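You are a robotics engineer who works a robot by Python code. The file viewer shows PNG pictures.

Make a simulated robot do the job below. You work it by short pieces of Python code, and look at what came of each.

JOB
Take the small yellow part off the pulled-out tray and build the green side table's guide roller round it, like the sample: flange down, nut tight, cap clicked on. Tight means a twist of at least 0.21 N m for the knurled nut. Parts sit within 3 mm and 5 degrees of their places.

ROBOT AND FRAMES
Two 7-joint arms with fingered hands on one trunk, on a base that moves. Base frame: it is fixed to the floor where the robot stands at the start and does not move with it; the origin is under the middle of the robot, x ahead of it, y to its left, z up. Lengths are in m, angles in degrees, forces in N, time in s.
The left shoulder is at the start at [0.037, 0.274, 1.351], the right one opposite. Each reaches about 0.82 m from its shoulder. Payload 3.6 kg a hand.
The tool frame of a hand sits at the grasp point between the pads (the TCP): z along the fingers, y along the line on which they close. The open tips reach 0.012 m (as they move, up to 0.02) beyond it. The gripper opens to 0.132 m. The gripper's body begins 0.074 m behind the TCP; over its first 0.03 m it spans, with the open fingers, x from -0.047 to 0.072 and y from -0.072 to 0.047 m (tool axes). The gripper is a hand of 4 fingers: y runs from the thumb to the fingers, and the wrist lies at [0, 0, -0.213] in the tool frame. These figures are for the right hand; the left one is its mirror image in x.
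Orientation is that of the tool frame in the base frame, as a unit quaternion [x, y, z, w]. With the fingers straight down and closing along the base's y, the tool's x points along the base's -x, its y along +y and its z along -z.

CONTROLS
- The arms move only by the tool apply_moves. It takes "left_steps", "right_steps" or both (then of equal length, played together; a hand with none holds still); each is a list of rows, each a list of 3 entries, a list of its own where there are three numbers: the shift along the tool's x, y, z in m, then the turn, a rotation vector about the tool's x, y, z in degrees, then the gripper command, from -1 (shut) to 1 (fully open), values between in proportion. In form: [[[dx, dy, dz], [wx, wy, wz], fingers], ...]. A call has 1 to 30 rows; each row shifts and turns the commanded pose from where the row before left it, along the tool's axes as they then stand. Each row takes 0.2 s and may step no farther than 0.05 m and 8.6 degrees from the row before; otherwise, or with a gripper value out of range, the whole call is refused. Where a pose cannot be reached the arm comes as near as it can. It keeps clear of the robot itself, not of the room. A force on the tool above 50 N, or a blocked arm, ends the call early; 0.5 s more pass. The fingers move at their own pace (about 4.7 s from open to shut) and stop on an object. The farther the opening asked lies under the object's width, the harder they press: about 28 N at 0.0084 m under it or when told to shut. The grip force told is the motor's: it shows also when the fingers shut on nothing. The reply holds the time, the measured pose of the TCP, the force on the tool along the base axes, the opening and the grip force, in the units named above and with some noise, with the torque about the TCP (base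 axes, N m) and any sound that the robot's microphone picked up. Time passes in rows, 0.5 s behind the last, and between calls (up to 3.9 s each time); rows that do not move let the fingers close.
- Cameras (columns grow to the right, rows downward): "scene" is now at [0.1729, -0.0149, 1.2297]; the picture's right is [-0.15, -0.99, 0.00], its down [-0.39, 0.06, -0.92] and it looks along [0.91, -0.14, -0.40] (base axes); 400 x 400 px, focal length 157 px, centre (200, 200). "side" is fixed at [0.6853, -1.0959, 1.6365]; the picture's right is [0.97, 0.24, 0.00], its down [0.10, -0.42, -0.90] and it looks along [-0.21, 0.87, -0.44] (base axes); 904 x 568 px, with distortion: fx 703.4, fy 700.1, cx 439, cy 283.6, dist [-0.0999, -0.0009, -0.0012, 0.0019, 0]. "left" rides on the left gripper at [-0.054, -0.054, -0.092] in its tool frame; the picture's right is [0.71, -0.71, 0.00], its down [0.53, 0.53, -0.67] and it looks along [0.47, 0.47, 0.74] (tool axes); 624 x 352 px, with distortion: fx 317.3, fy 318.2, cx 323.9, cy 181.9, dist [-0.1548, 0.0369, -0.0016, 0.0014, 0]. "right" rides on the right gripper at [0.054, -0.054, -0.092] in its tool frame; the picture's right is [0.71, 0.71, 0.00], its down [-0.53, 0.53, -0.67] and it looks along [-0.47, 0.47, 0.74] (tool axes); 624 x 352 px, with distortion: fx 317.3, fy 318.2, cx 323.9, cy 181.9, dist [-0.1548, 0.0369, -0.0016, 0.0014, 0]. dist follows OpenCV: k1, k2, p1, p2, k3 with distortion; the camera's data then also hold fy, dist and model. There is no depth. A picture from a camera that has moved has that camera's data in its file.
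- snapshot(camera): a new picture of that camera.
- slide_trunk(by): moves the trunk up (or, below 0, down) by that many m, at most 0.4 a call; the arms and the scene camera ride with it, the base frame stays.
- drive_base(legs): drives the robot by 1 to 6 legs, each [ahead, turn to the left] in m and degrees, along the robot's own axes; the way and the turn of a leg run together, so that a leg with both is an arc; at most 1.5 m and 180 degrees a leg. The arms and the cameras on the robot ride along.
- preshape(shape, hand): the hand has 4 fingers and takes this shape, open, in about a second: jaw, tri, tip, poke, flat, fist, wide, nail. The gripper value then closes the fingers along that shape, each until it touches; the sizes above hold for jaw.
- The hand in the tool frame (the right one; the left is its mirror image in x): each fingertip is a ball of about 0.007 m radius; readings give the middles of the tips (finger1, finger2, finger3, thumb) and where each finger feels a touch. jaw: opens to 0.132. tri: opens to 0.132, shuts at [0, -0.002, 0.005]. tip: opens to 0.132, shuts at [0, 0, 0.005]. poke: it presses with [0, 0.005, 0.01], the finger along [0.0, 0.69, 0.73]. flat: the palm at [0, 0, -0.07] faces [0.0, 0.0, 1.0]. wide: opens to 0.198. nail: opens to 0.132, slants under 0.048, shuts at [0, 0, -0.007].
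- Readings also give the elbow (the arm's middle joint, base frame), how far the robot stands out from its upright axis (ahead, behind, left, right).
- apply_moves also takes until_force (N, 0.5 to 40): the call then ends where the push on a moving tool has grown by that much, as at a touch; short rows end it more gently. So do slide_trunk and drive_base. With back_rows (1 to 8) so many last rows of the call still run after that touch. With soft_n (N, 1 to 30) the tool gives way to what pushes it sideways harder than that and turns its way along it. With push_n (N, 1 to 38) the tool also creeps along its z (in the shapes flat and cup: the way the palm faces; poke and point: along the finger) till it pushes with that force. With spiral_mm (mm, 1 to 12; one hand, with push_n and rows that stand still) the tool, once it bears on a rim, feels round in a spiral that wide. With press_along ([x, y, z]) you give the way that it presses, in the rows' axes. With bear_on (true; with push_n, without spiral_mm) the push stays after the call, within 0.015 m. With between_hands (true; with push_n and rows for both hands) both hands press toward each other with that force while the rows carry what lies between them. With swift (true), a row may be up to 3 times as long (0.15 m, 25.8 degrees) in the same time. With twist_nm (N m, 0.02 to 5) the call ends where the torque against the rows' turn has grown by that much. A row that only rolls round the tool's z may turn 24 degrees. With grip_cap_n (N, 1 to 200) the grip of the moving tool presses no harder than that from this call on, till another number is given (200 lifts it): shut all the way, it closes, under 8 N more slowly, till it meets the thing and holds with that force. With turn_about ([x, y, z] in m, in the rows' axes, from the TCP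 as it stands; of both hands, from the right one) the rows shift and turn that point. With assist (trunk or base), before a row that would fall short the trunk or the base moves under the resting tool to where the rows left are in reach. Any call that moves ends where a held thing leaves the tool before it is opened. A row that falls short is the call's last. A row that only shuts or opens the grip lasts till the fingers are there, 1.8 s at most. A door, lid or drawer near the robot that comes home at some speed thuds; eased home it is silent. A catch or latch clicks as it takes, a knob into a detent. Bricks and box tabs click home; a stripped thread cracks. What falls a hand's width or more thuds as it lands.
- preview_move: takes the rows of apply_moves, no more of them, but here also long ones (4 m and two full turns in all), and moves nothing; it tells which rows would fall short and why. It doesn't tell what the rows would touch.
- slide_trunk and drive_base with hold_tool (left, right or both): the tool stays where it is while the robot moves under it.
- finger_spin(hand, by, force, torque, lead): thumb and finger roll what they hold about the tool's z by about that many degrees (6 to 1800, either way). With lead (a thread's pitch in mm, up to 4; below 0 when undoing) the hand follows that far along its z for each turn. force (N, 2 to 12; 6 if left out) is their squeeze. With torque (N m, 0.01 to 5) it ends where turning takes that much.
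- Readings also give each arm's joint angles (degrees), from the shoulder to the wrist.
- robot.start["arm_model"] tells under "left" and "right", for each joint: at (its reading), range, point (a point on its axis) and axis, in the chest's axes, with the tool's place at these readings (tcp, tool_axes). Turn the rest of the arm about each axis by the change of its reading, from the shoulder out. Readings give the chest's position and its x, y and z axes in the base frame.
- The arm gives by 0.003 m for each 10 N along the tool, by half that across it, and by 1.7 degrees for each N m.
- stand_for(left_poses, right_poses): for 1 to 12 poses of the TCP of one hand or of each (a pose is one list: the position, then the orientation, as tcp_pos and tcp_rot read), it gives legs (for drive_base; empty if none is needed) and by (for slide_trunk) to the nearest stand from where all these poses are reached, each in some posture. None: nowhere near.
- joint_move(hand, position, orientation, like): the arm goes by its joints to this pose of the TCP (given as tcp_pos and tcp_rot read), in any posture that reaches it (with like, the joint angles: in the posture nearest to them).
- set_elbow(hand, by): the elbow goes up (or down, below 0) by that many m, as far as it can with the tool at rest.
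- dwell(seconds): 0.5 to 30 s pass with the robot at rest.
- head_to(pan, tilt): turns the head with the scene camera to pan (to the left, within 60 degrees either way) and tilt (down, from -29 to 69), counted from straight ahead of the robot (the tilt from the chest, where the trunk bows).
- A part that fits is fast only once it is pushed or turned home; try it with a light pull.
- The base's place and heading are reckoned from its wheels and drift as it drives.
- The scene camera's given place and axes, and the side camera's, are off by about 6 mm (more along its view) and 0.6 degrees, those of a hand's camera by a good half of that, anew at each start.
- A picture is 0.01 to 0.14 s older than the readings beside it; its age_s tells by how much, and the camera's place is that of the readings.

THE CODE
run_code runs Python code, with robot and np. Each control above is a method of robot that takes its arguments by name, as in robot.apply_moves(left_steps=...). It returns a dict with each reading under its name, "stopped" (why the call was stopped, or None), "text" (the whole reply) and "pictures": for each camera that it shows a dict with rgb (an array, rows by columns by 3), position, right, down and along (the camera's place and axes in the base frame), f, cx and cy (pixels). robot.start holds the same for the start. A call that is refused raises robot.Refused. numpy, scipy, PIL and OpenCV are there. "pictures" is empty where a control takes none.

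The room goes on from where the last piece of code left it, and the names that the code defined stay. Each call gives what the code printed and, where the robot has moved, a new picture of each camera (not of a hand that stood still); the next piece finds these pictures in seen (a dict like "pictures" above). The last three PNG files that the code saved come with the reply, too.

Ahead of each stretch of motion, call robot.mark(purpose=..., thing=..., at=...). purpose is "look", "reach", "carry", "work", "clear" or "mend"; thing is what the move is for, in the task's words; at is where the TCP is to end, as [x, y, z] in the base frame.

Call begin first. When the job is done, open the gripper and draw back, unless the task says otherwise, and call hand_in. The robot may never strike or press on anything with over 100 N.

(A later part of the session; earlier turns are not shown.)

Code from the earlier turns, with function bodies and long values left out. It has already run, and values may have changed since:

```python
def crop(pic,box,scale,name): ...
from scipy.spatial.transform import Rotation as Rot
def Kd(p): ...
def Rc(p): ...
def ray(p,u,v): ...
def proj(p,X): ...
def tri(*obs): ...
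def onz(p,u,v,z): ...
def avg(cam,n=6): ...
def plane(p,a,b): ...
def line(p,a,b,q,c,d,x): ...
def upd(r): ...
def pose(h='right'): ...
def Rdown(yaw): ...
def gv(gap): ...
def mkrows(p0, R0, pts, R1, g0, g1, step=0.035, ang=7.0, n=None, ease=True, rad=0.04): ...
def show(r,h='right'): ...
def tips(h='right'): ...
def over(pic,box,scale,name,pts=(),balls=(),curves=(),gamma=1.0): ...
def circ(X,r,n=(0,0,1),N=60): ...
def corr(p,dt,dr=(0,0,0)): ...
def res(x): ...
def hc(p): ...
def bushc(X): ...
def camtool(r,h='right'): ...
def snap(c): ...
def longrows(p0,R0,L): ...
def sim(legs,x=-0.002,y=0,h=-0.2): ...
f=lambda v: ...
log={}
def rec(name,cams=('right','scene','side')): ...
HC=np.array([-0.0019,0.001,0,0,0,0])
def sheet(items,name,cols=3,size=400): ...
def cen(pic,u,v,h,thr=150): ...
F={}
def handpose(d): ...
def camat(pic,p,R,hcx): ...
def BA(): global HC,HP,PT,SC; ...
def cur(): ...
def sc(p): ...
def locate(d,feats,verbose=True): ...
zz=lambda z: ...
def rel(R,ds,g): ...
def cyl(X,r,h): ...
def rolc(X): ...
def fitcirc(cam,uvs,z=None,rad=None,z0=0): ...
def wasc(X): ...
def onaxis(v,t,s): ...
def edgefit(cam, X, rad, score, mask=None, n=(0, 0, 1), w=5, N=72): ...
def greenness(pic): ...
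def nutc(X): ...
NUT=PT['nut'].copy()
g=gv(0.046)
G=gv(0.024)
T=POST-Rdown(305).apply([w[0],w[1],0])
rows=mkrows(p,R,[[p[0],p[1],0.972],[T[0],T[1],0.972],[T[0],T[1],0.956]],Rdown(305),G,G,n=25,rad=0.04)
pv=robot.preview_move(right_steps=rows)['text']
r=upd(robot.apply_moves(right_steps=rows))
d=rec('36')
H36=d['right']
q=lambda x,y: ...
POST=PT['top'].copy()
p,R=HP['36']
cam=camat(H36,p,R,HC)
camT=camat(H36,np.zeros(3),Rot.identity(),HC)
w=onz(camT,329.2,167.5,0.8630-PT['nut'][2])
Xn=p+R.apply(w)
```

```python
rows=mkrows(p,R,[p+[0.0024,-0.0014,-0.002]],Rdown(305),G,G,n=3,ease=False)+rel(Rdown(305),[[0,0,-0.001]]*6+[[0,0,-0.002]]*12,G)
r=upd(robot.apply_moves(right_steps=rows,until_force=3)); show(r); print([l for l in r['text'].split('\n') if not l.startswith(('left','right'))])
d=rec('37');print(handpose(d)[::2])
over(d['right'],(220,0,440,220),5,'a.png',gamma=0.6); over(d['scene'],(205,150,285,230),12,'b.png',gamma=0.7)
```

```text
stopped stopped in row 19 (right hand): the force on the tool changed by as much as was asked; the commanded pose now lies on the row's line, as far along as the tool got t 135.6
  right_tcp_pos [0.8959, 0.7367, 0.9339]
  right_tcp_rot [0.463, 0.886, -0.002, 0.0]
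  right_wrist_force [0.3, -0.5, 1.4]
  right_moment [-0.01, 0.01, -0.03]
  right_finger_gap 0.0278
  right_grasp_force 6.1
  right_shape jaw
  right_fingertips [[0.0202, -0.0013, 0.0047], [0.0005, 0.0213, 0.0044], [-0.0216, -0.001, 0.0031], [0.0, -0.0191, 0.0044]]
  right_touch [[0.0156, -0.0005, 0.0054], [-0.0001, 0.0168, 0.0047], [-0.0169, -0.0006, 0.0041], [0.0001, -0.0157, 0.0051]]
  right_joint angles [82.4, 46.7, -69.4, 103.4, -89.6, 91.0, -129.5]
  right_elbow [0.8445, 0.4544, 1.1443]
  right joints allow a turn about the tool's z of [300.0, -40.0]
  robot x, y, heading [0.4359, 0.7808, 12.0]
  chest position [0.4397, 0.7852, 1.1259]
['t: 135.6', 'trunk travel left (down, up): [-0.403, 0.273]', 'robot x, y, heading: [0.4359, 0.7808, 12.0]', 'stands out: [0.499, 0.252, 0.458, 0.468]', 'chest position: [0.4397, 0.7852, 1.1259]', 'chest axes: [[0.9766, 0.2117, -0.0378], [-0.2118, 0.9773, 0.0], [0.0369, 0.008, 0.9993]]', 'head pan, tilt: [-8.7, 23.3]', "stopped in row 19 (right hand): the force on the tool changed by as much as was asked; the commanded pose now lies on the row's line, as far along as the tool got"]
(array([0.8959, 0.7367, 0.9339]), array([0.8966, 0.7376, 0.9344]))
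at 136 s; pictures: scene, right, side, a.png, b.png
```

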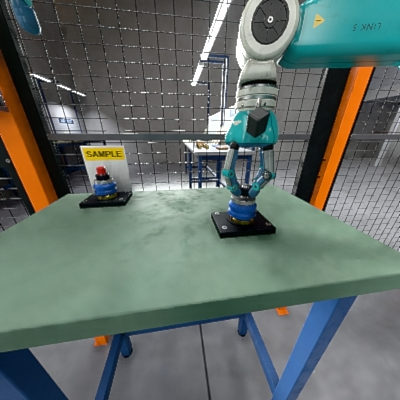

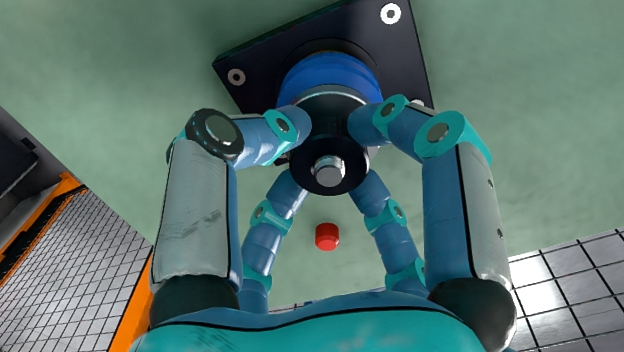

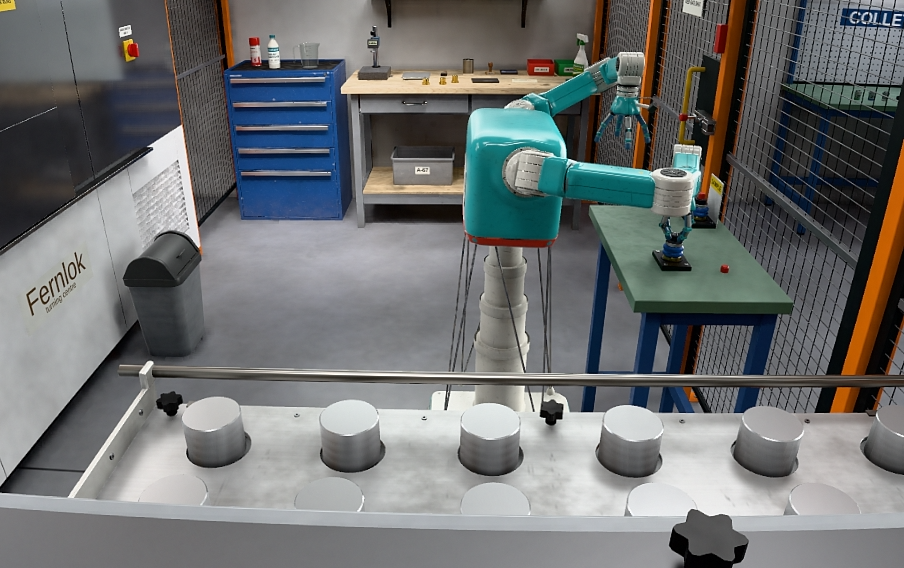

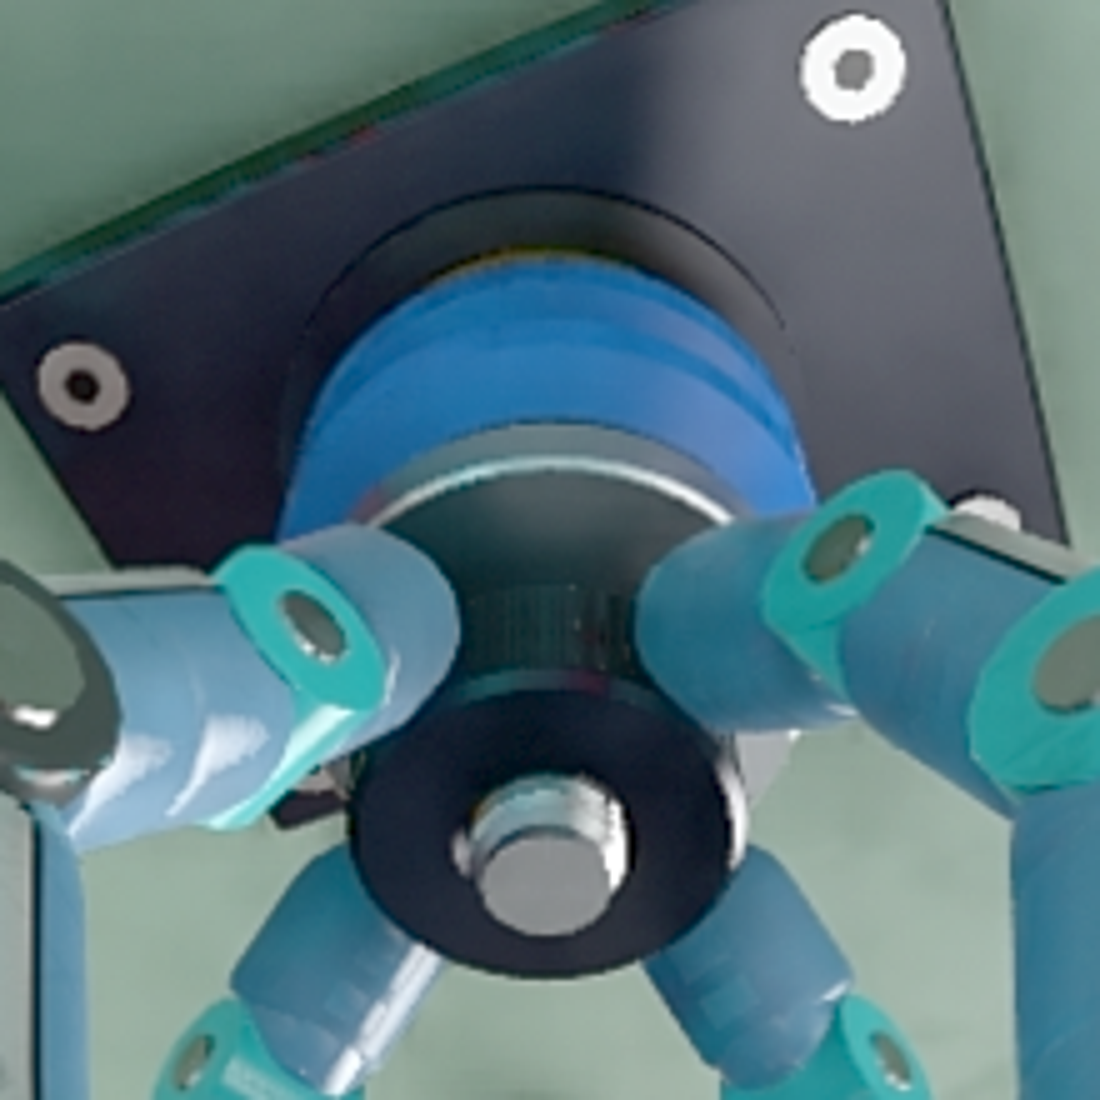

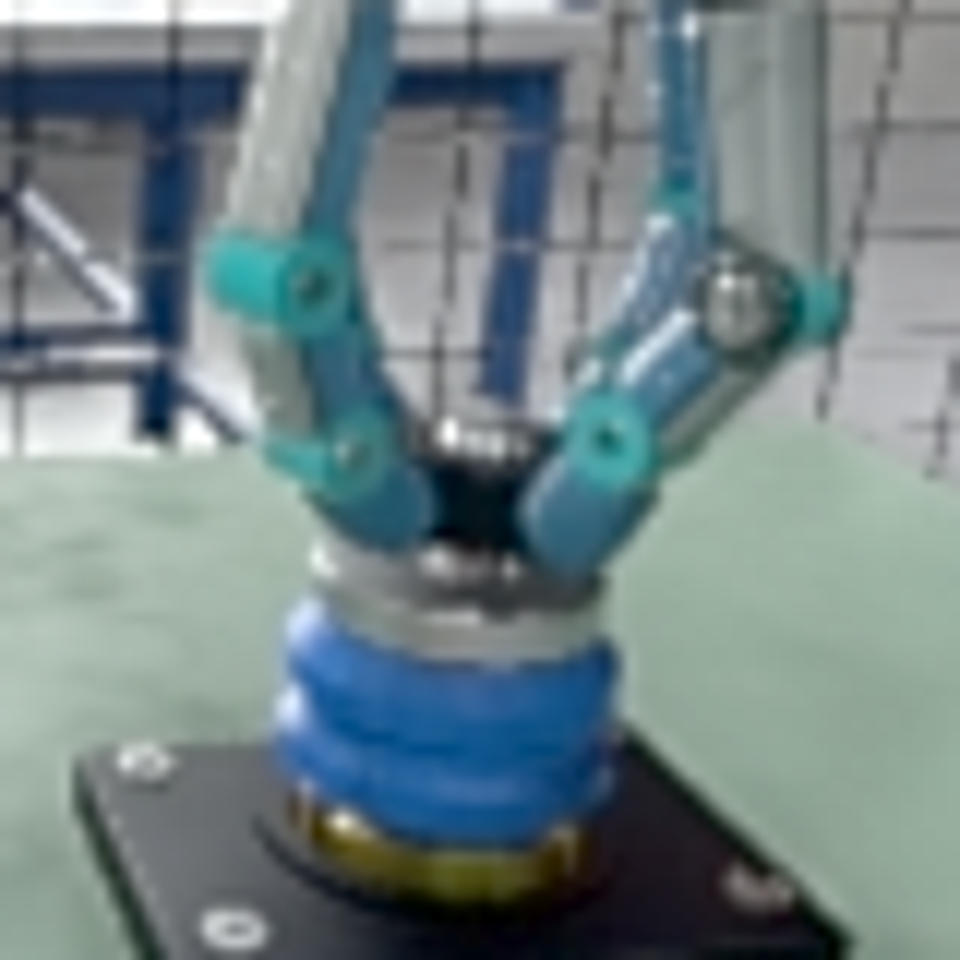

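```python
def other(r): print([l for l in r['text'].split('\n') if not l.startswith(('left','right','t:','trunk','robot x','stands','chest','head'))])
robot.mark(purpose='work',thing='knurled nut',at=[POST[0],POST[1],0.927])
rows=[[[0,0,0],[0,0,a],G] for a in [8,16]+[22]*11+[16,8]]
try:
    r=upd(robot.apply_moves(right_steps=rows,push_n=2.5,twist_nm=0.15,turn_about=[float(w[0]),float(w[1]),0.005])); show(r); other(r)
    d=rec('38');print(handpose(d)[::2])
    over(d['right'],(220,0,440,220),5,'a.png',gamma=0.6); over(d['scene'],(205,150,285,230),12,'b.png',gamma=0.7)
except robot.Refused as e: print('refused',e)
```

```text
stopped None t 139.3
  right_tcp_pos [0.8963, 0.7366, 0.9324]
  right_tcp_rot [-0.132, 0.991, 0.0, -0.001]
  right_wrist_force [-1.5, 2.3, 1.4]
  right_moment [-0.02, 0.06, 0.04]
  right_finger_gap 0.0273
  right_grasp_force 6.6
  right_shape jaw
  right_fingertips [[0.0202, -0.0013, 0.0047], [0.0005, 0.0213, 0.0044], [-0.0216, -0.001, 0.0031], [0.0, -0.0191, 0.0044]]
  right_touch [[0.0146, 0.0, 0.0053], [-0.0002, 0.017, 0.0053], [-0.0166, 0.0, 0.0041], [-0.0005, -0.0146, 0.0047]]
  right_joint angles [80.7, 46.5, -67.5, 103.3, -90.7, 92.1, 159.9]
  right_elbow [0.842, 0.4489, 1.1339]
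  right joints allow a turn about the tool's z of [10.0, -330.0]
  robot x, y, heading [0.4359, 0.7808, 12.0]
  chest position [0.4394, 0.7855, 1.126]
[]
(array([0.8963, 0.7366, 0.9324]), array([0.8968, 0.7352, 0.9323]))
at 139 s; pictures: scene, right, side, a.png, b.png
```

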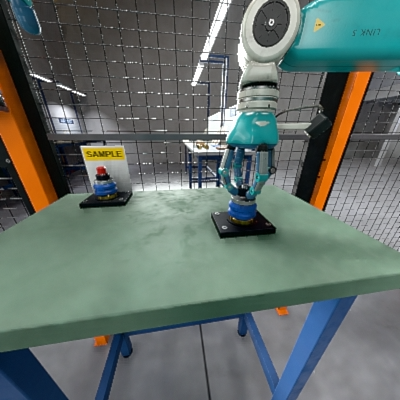

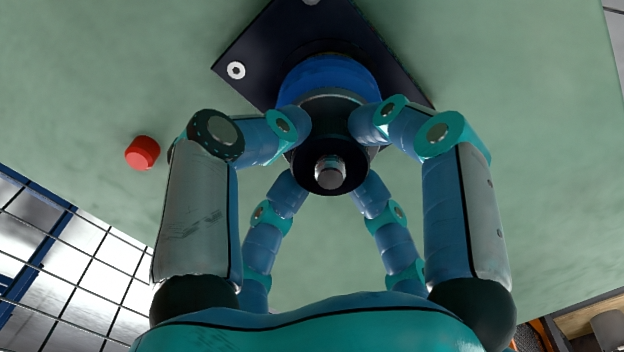

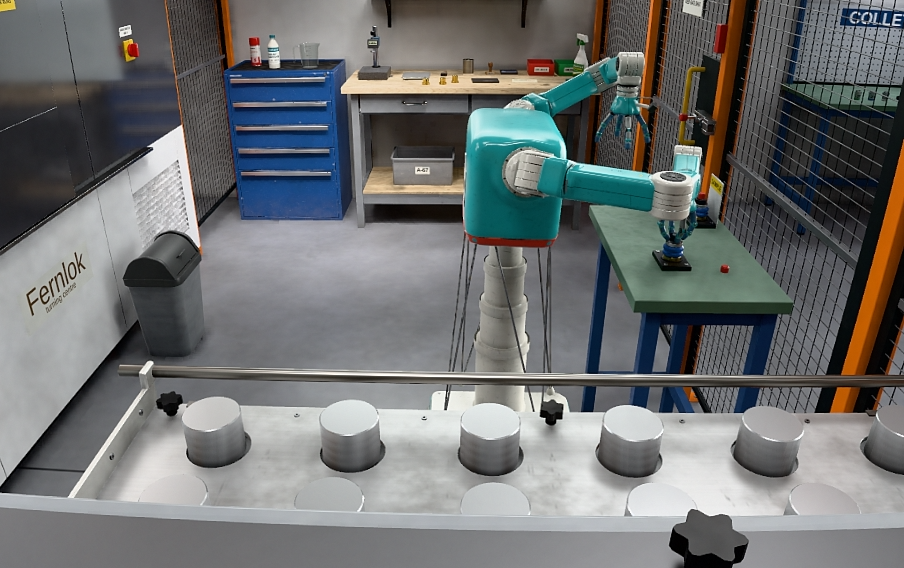

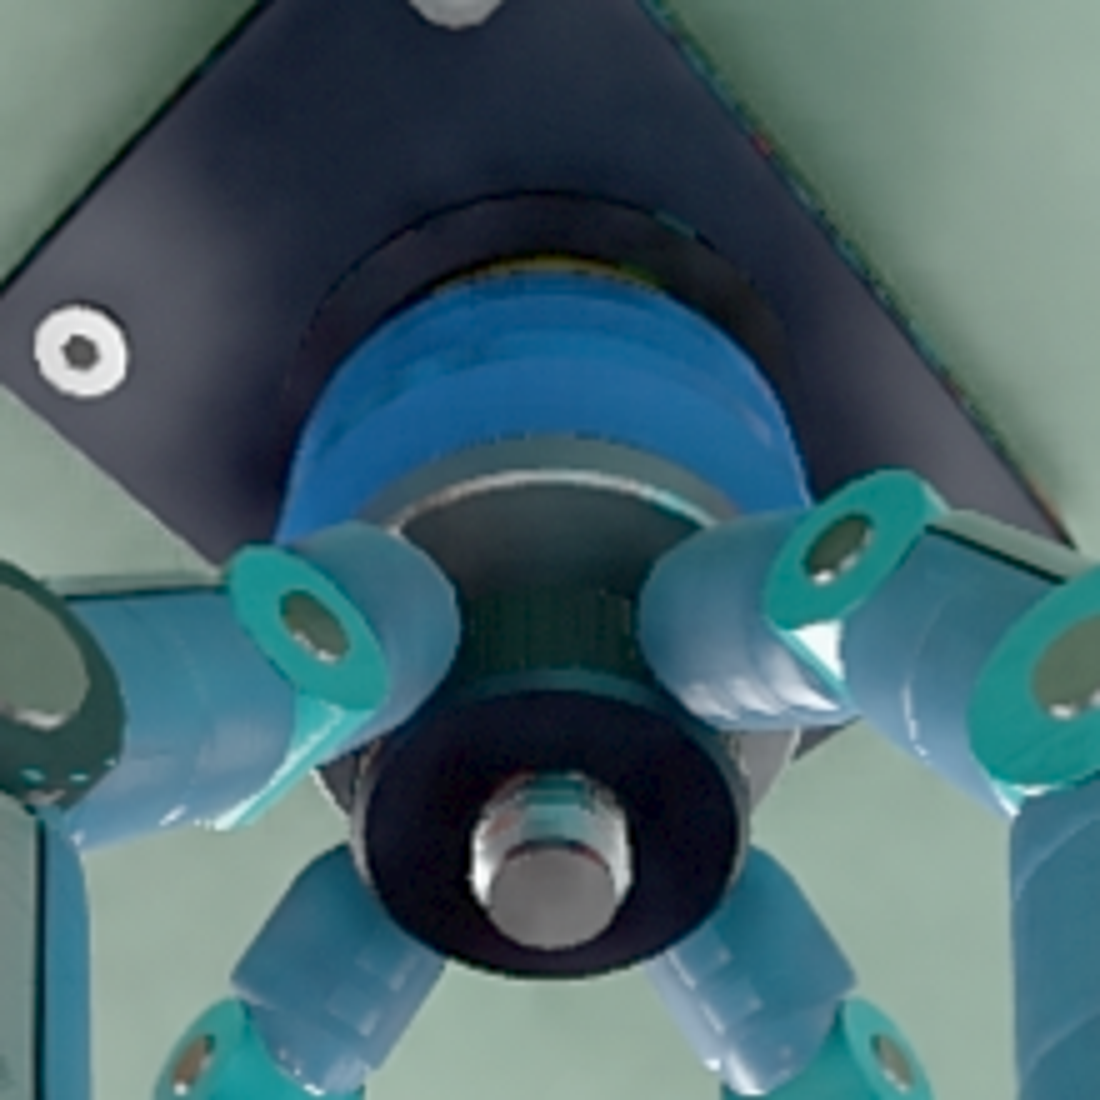

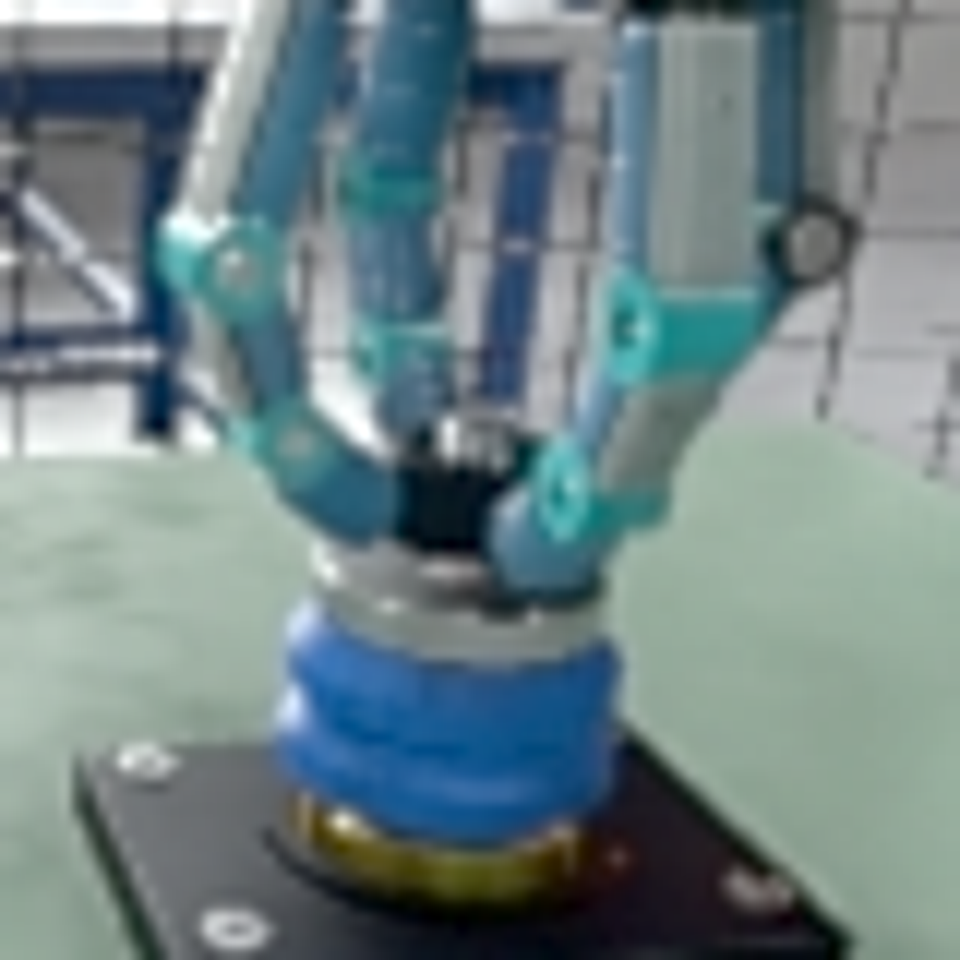

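```python
p,R=cur();g=gv(0.041)
prof=[10,20]+[23.6]*11+[20,10]
print(sum(prof))
rows=[[[0,0,0],[0,0,0],g],[R.inv().apply([0.0008,0.0019,0.002]).tolist(),[0,0,-8],g]]+[[[0,0,0],[0,0,-a],g] for a in [22]+prof[2:]]
r=upd(robot.apply_moves(right_steps=rows)); show(r); other(r)
d=rec('39');print(handpose(d)[::2])
p,R=cur();cam=camat(d['right'],p,R,HC)
over(cam,(220,0,440,220),5,'a.png',gamma=0.6,pts=[PT[n] for n in 'ABCD']+[POST],curves=[circ([p[0],p[1],0.9332],0.0145),circ([p[0],p[1],POST[2]],0.005)])
```

```text
319.6
stopped None t 143.8
  right_tcp_pos [0.8977, 0.737, 0.9332]
  right_tcp_rot [0.218, 0.976, 0.0, -0.001]
  right_wrist_force [-0.1, 0.0, -0.2]
  right_moment [0.0, -0.01, 0.01]
  right_finger_gap 0.0401
  right_grasp_force 0.1
  right_shape jaw
  right_fingertips [[0.0266, 0.0001, 0.005], [0.0, 0.027, 0.0057], [-0.027, 0.0004, 0.005], [-0.0005, -0.0268, 0.0057]]
  right_joint angles [81.1, 46.2, -67.7, 102.9, -90.4, 92.1, -159.9]
  right_elbow [0.8405, 0.4525, 1.137]
  right joints allow a turn about the tool's z of [330.0, -10.0]
  robot x, y, heading [0.4359, 0.7808, 12.0]
  chest position [0.4397, 0.7853, 1.126]
[]
(array([0.8977, 0.737 , 0.9332]), array([0.8987, 0.737 , 0.9333]))
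at 144 s; pictures: scene, right, side, a.png
```

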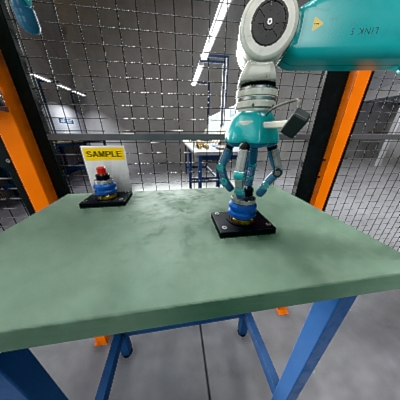

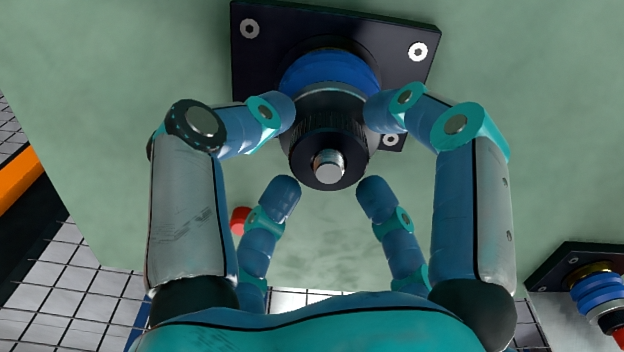

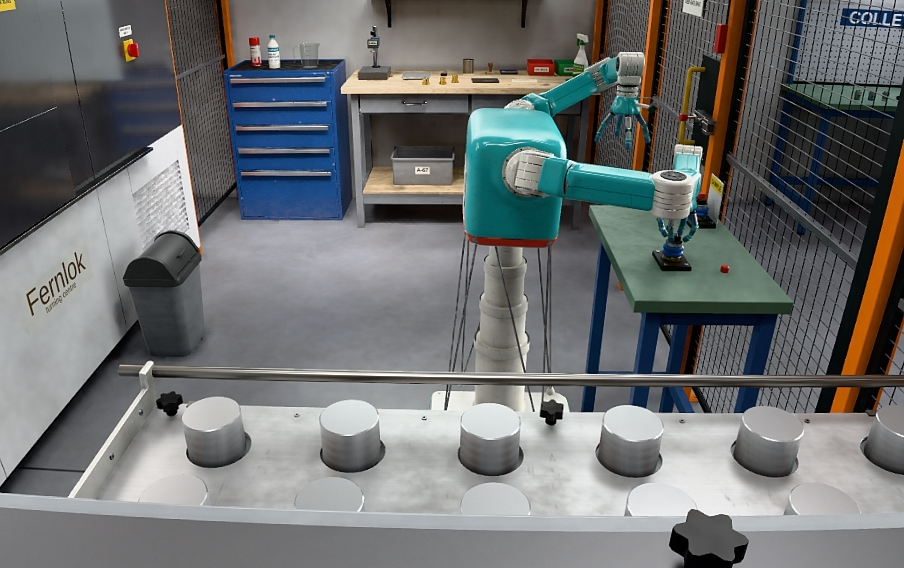

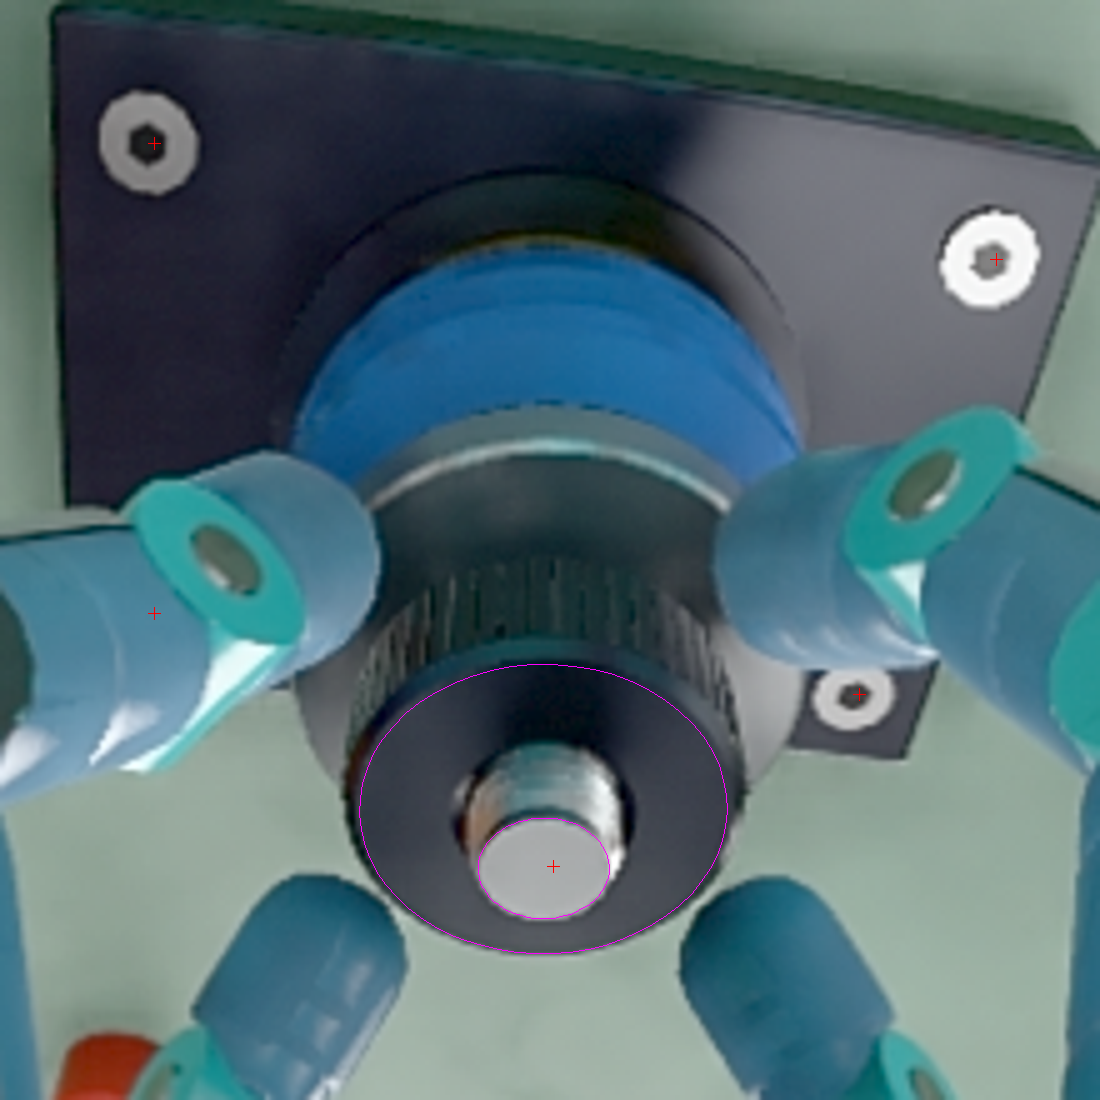

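```python
G=gv(0.023);g=gv(0.040)
def brief(r): print(r['stopped'],r['right_tcp_pos'],'F',r['right_wrist_force'],'M',r['right_moment'],'gap',r['right_finger_gap'],'grip',r['right_grasp_force'],'j7',r['right_joint angles'][6]);print('   ',r.get('right_touch'));other(r)
def stroke(tw=0.14):
    r=upd(robot.apply_moves(right_steps=[[[0,0,0],[0,0,a],G] for a in prof],push_n=1.5,twist_nm=tw));brief(r);return r
def rewind(dz=0.0007):
    rows=[[[0,0,0],[0,0,0],g],[[0,0,-dz],[0,0,-8],g]]+[[[0,0,0],[0,0,-a],g] for a in [22]+prof[2:]]+[[[0,0,0],[0,0,0],G]]
    r=upd(robot.apply_moves(right_steps=rows));brief(r);return r
def good(r): return r['stopped'] is None and r['right_finger_gap']>0.025 and np.linalg.norm(r['right_wrist_force'])<7 and all(t is not None for t in r['right_touch'])
r=upd(robot.apply_moves(right_steps=[[[0,0,0],[0,0,0],G]],grip_cap_n=9));brief(r)
if good(r): r=stroke()
if good(r): rec('40');r=rewind()
if good(r): r=stroke()
d=rec('41');print(handpose(d)[::2])
over(d['right'],(220,0,440,220),5,'a.png',gamma=0.6); over(d['scene'],(205,150,285,230),12,'b.png',gamma=0.7)
```

```text
None [0.8974, 0.7363, 0.9335] F [-1.2, -0.2, 0.0] M [0.0, 0.0, 0.04] gap 0.0284 grip 5.9 j7 -159.7
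    [[0.0158, 0.0008, 0.005], [0.0003, 0.0147, 0.0042], [-0.0141, -0.0002, 0.0048], [0.0, -0.016, 0.0057]]
[]
None [0.8991, 0.7368, 0.9299] F [-3.7, -0.7, 2.5] M [-0.01, 0.04, 0.04] gap 0.0283 grip 8.7 j7 159.7
    [[0.0154, 0.0001, 0.0044], [-0.0001, 0.0157, 0.0042], [-0.0154, 0.0007, 0.0042], [0.0002, -0.0159, 0.0052]]
[]
None [0.899, 0.7366, 0.9296] F [-0.6, -0.9, -0.1] M [0.02, 0.02, -0.01] gap 0.0293 grip 6.4 j7 -159.6
    [[0.0171, 0.0, 0.0044], [0.0002, 0.0146, 0.0039], [-0.0143, 0.0001, 0.0043], [-0.0002, -0.0164, 0.0045]]
[]
None [0.8985, 0.7379, 0.929] F [-3.3, -0.9, 1.5] M [-0.02, 0.02, 0.0] gap 0.0283 grip 9.3 j7 159.6
    [[0.0164, 0.0, 0.0045], [0.0001, 0.0163, 0.0044], [-0.0148, 0.0007, 0.004], [-0.0005, -0.0166, 0.005]]
[]
(array([0.8985, 0.7379, 0.929 ]), array([0.8993, 0.7365, 0.9295]))
at 158 s; pictures: scene, right, side, a.png, b.png
```

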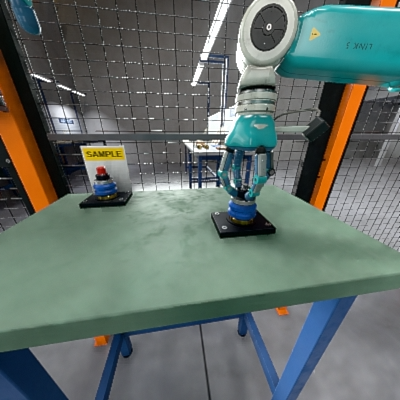

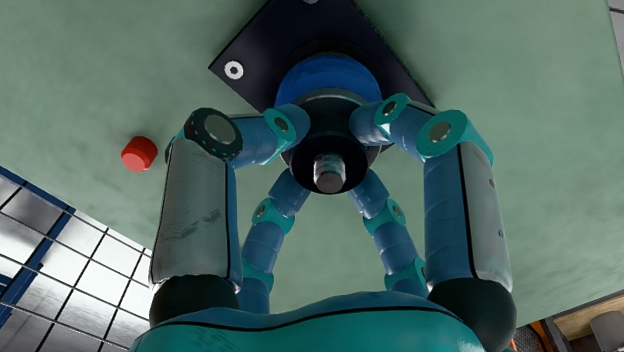

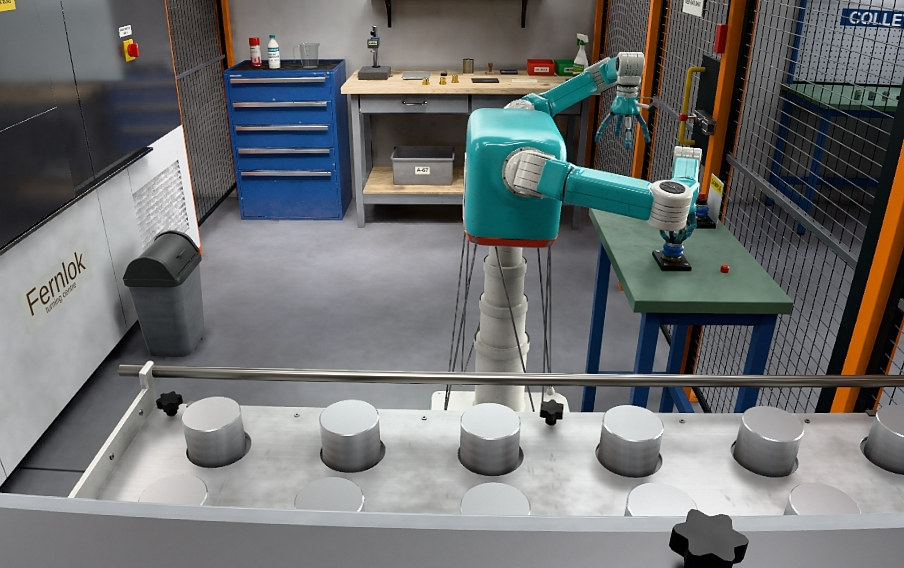

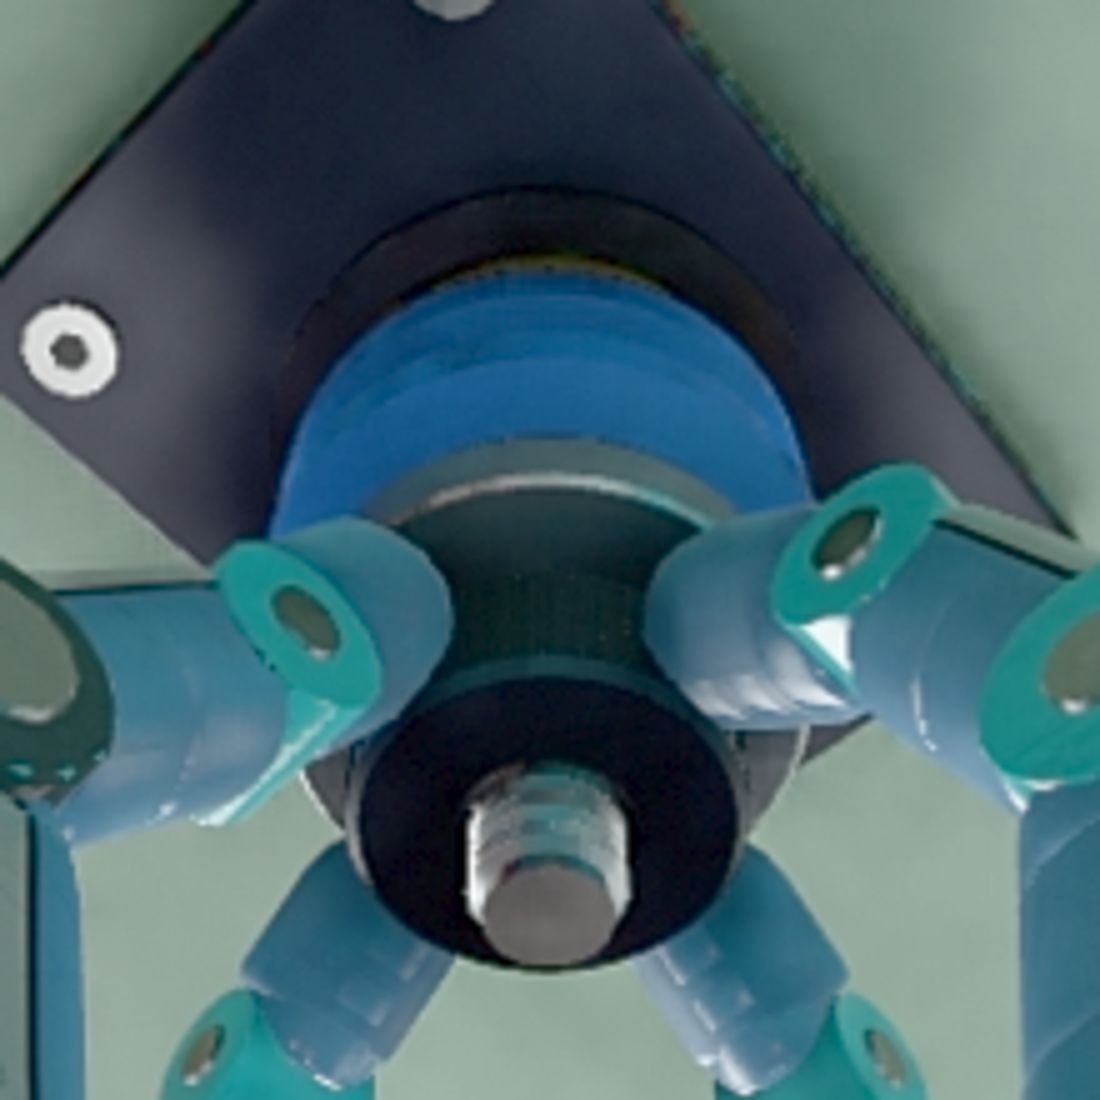

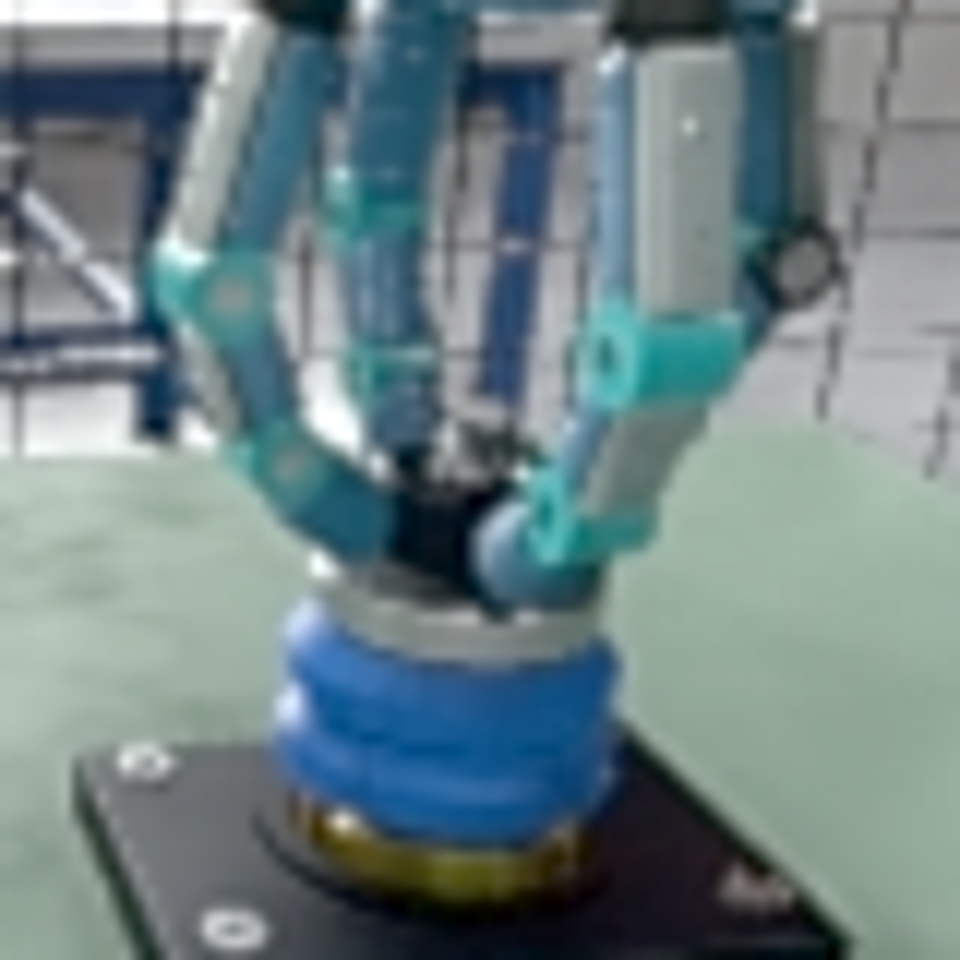

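```python
def rewind(sh):
    R=pose()[1]
    rows=[[[0,0,0],[0,0,0],g],[R.inv().apply(sh).tolist(),[0,0,-8],g]]+[[[0,0,0],[0,0,-a],g] for a in [22]+prof[2:]]+[[[0,0,0],[0,0,0],G]]
    r=upd(robot.apply_moves(right_steps=rows));brief(r);return r
r=rewind([-0.0007,-0.0001,0.0012])
if good(r): r=stroke(0.12)
if good(r) and abs(r['right_moment'][2])<0.1:
    rec('42');r=rewind([0,0,0.0009])
    if good(r): r=stroke(0.12)
d=rec('43');print(handpose(d)[::2])
over(d['right'],(220,0,440,220),5,'a.png',gamma=0.6); over(d['scene'],(205,150,285,230),12,'b.png',gamma=0.7)
```

```text
None [0.8973, 0.738, 0.928] F [0.1, 0.2, 0.3] M [0.04, 0.0, -0.04] gap 0.0301 grip 8.8 j7 -159.4
    [[0.0157, -0.0001, 0.0035], [-0.0003, 0.0155, 0.0049], [-0.0162, 0.0002, 0.0056], [-0.0004, -0.0161, 0.0059]]
[]
None [0.8976, 0.7371, 0.9263] F [-0.3, -0.4, 0.9] M [0.01, 0.02, -0.01] gap 0.0303 grip 9.4 j7 159.9
    [[0.0152, -0.0001, 0.0043], [0.0007, 0.0157, 0.0064], [-0.0164, 0.0006, 0.0037], [0.0005, -0.0159, 0.0049]]
[]
None [0.8976, 0.7373, 0.9269] F [0.0, 1.6, 3.5] M [0.04, 0.02, -0.05] gap 0.0285 grip 8.9 j7 -159.6
    [[0.016, -0.0009, 0.0072], [0.0, 0.0154, 0.0053], [-0.0171, 0.0004, 0.0062], [-0.0007, -0.0156, 0.0051]]
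[]
stopped in row 12 (right hand): the torque grew by the amount asked; the commanded pose is now the measured one [0.8976, 0.7372, 0.9266] F [0.2, -0.5, -0.1] M [0.02, -0.04, -0.14] gap 0.0285 grip 9.4 j7 73.1
    [[0.0164, 0.0007, 0.0077], [0.0004, 0.0152, 0.0054], [-0.018, 0.0003, 0.0065], [-0.0003, -0.0159, 0.0055]]
['stopped in row 12 (right hand): the torque grew by the amount asked; the commanded pose is now the measured one']
(array([0.8976, 0.7372, 0.9266]), array([0.8974, 0.736 , 0.9273]))
at 177 s; pictures: scene, right, side, a.png, b.png
```

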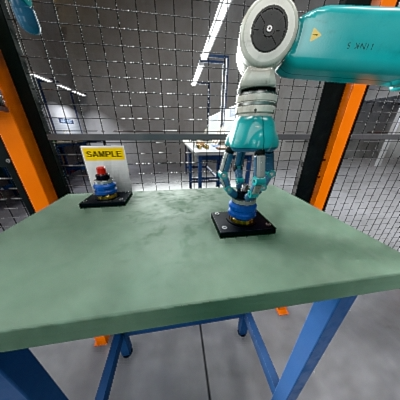

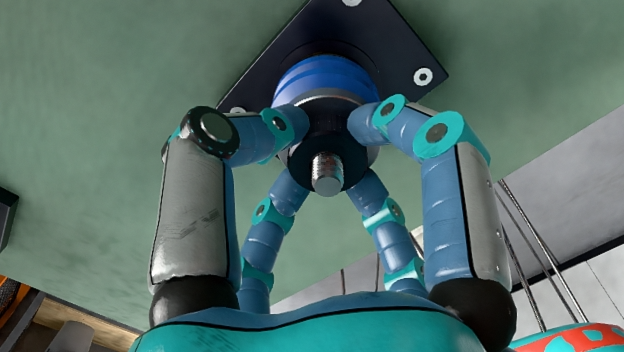

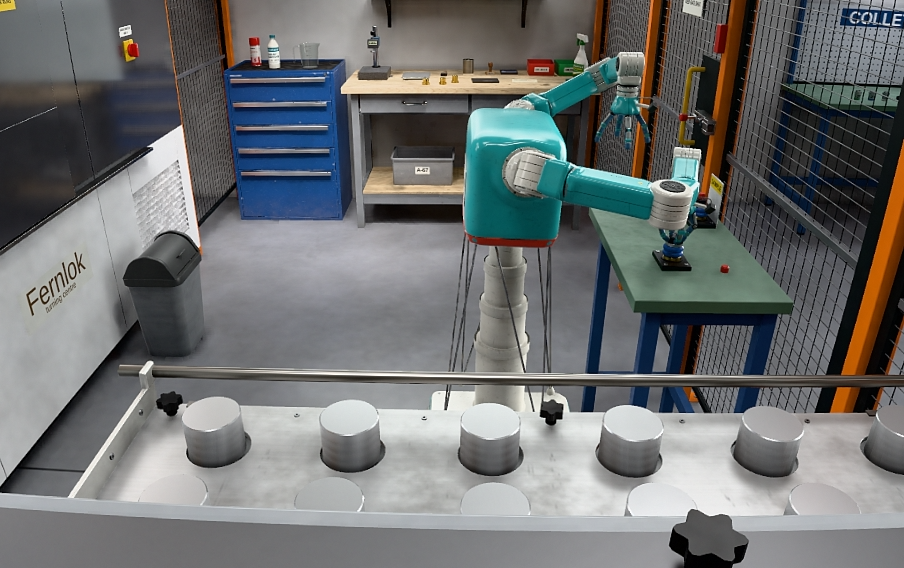

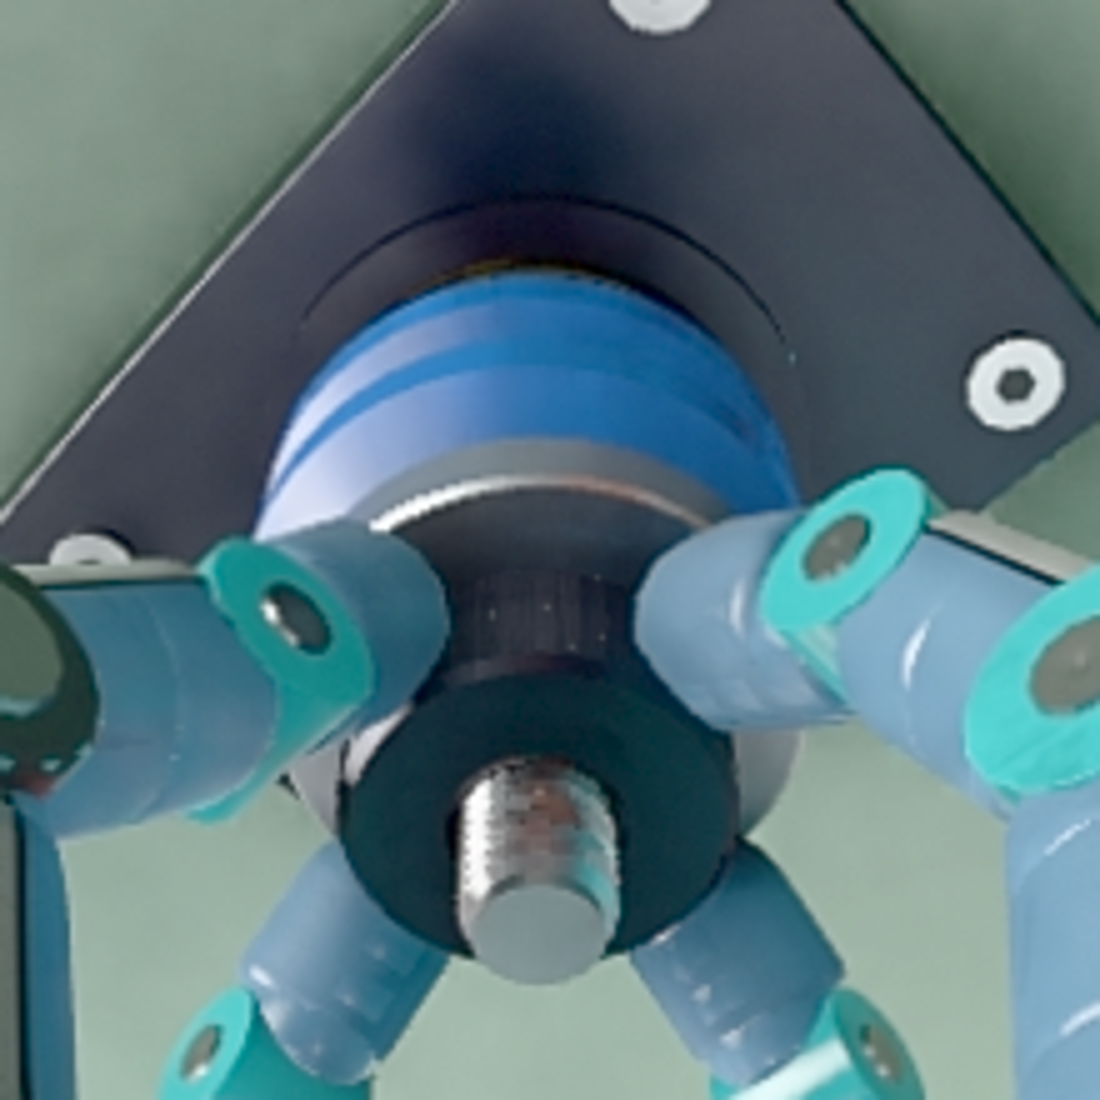

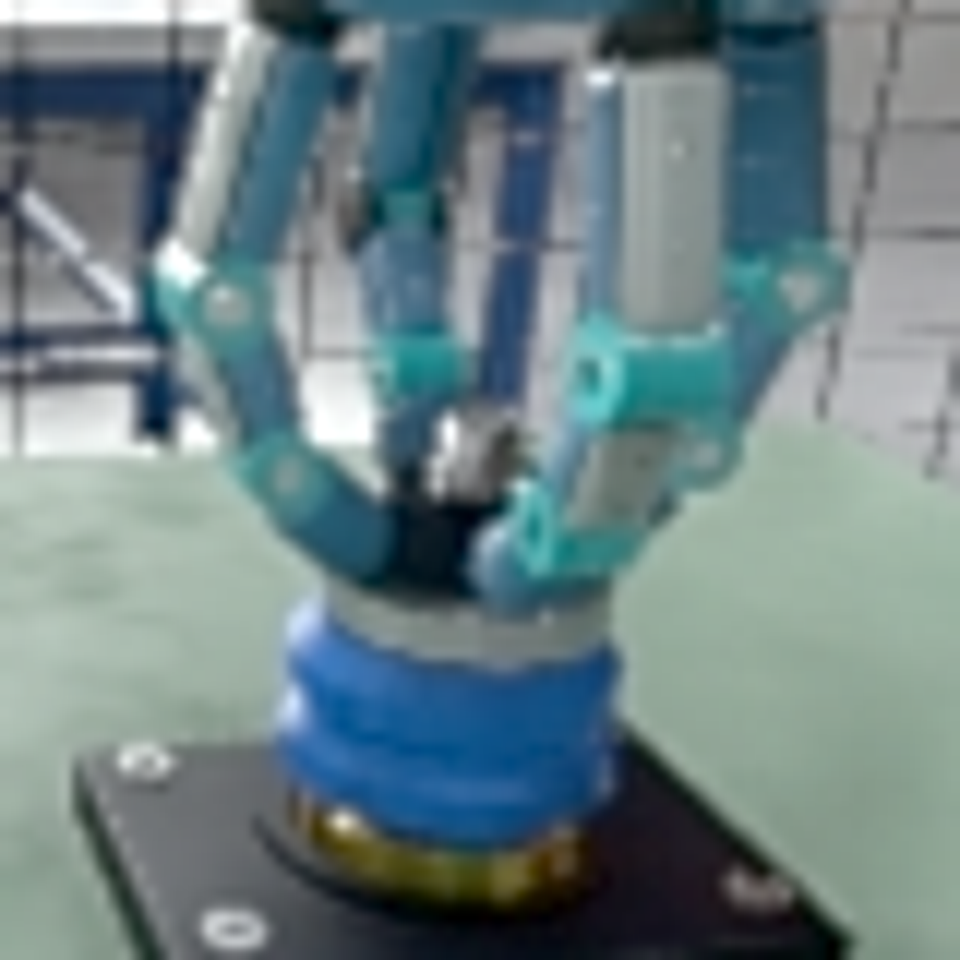

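```python
R=pose()[1];g=gv(0.038);G=gv(0.021)
rows=[[[0,0,0],[0,0,0],g],[[0,0,-0.0015],[0,0,-8],g]]+[[[0,0,0],[0,0,-a],g] for a in [16,16,8]]+[[[0,0,0],[0,0,0],G]]*2
r=upd(robot.apply_moves(right_steps=rows,grip_cap_n=15));brief(r)
assert good(r)
rec('44')
r=upd(robot.apply_moves(right_steps=[[[0,0,0],[0,0,2],G]]*6,twist_nm=0.33));brief(r)
d=rec('45');print(handpose(d)[::2])
over(log['44']['right'],(270,90,390,210),8,'a.png',gamma=0.5);over(d['right'],(270,90,390,210),8,'b.png',gamma=0.5)
```

```text
None [0.897, 0.7378, 0.9283] F [-0.4, 0.6, -0.4] M [0.0, 0.01, -0.04] gap 0.0276 grip 15.2 j7 25.0
    [[0.0158, 0.0, 0.0036], [0.0003, 0.0152, 0.0051], [-0.0156, -0.0003, 0.005], [0.0002, -0.0154, 0.0047]]
[]
None [0.8969, 0.7376, 0.9282] F [0.0, 2.2, 0.0] M [0.03, 0.0, 0.14] gap 0.0276 grip 14.7 j7 36.7
    [[0.0163, -0.0002, 0.0041], [0.0, 0.0163, 0.0054], [-0.016, -0.0001, 0.005], [-0.0003, -0.0161, 0.005]]
[]
(array([0.8969, 0.7376, 0.9282]), array([0.8981, 0.7379, 0.9275]))
at 182 s; pictures: scene, right, side, a.png, b.png
```

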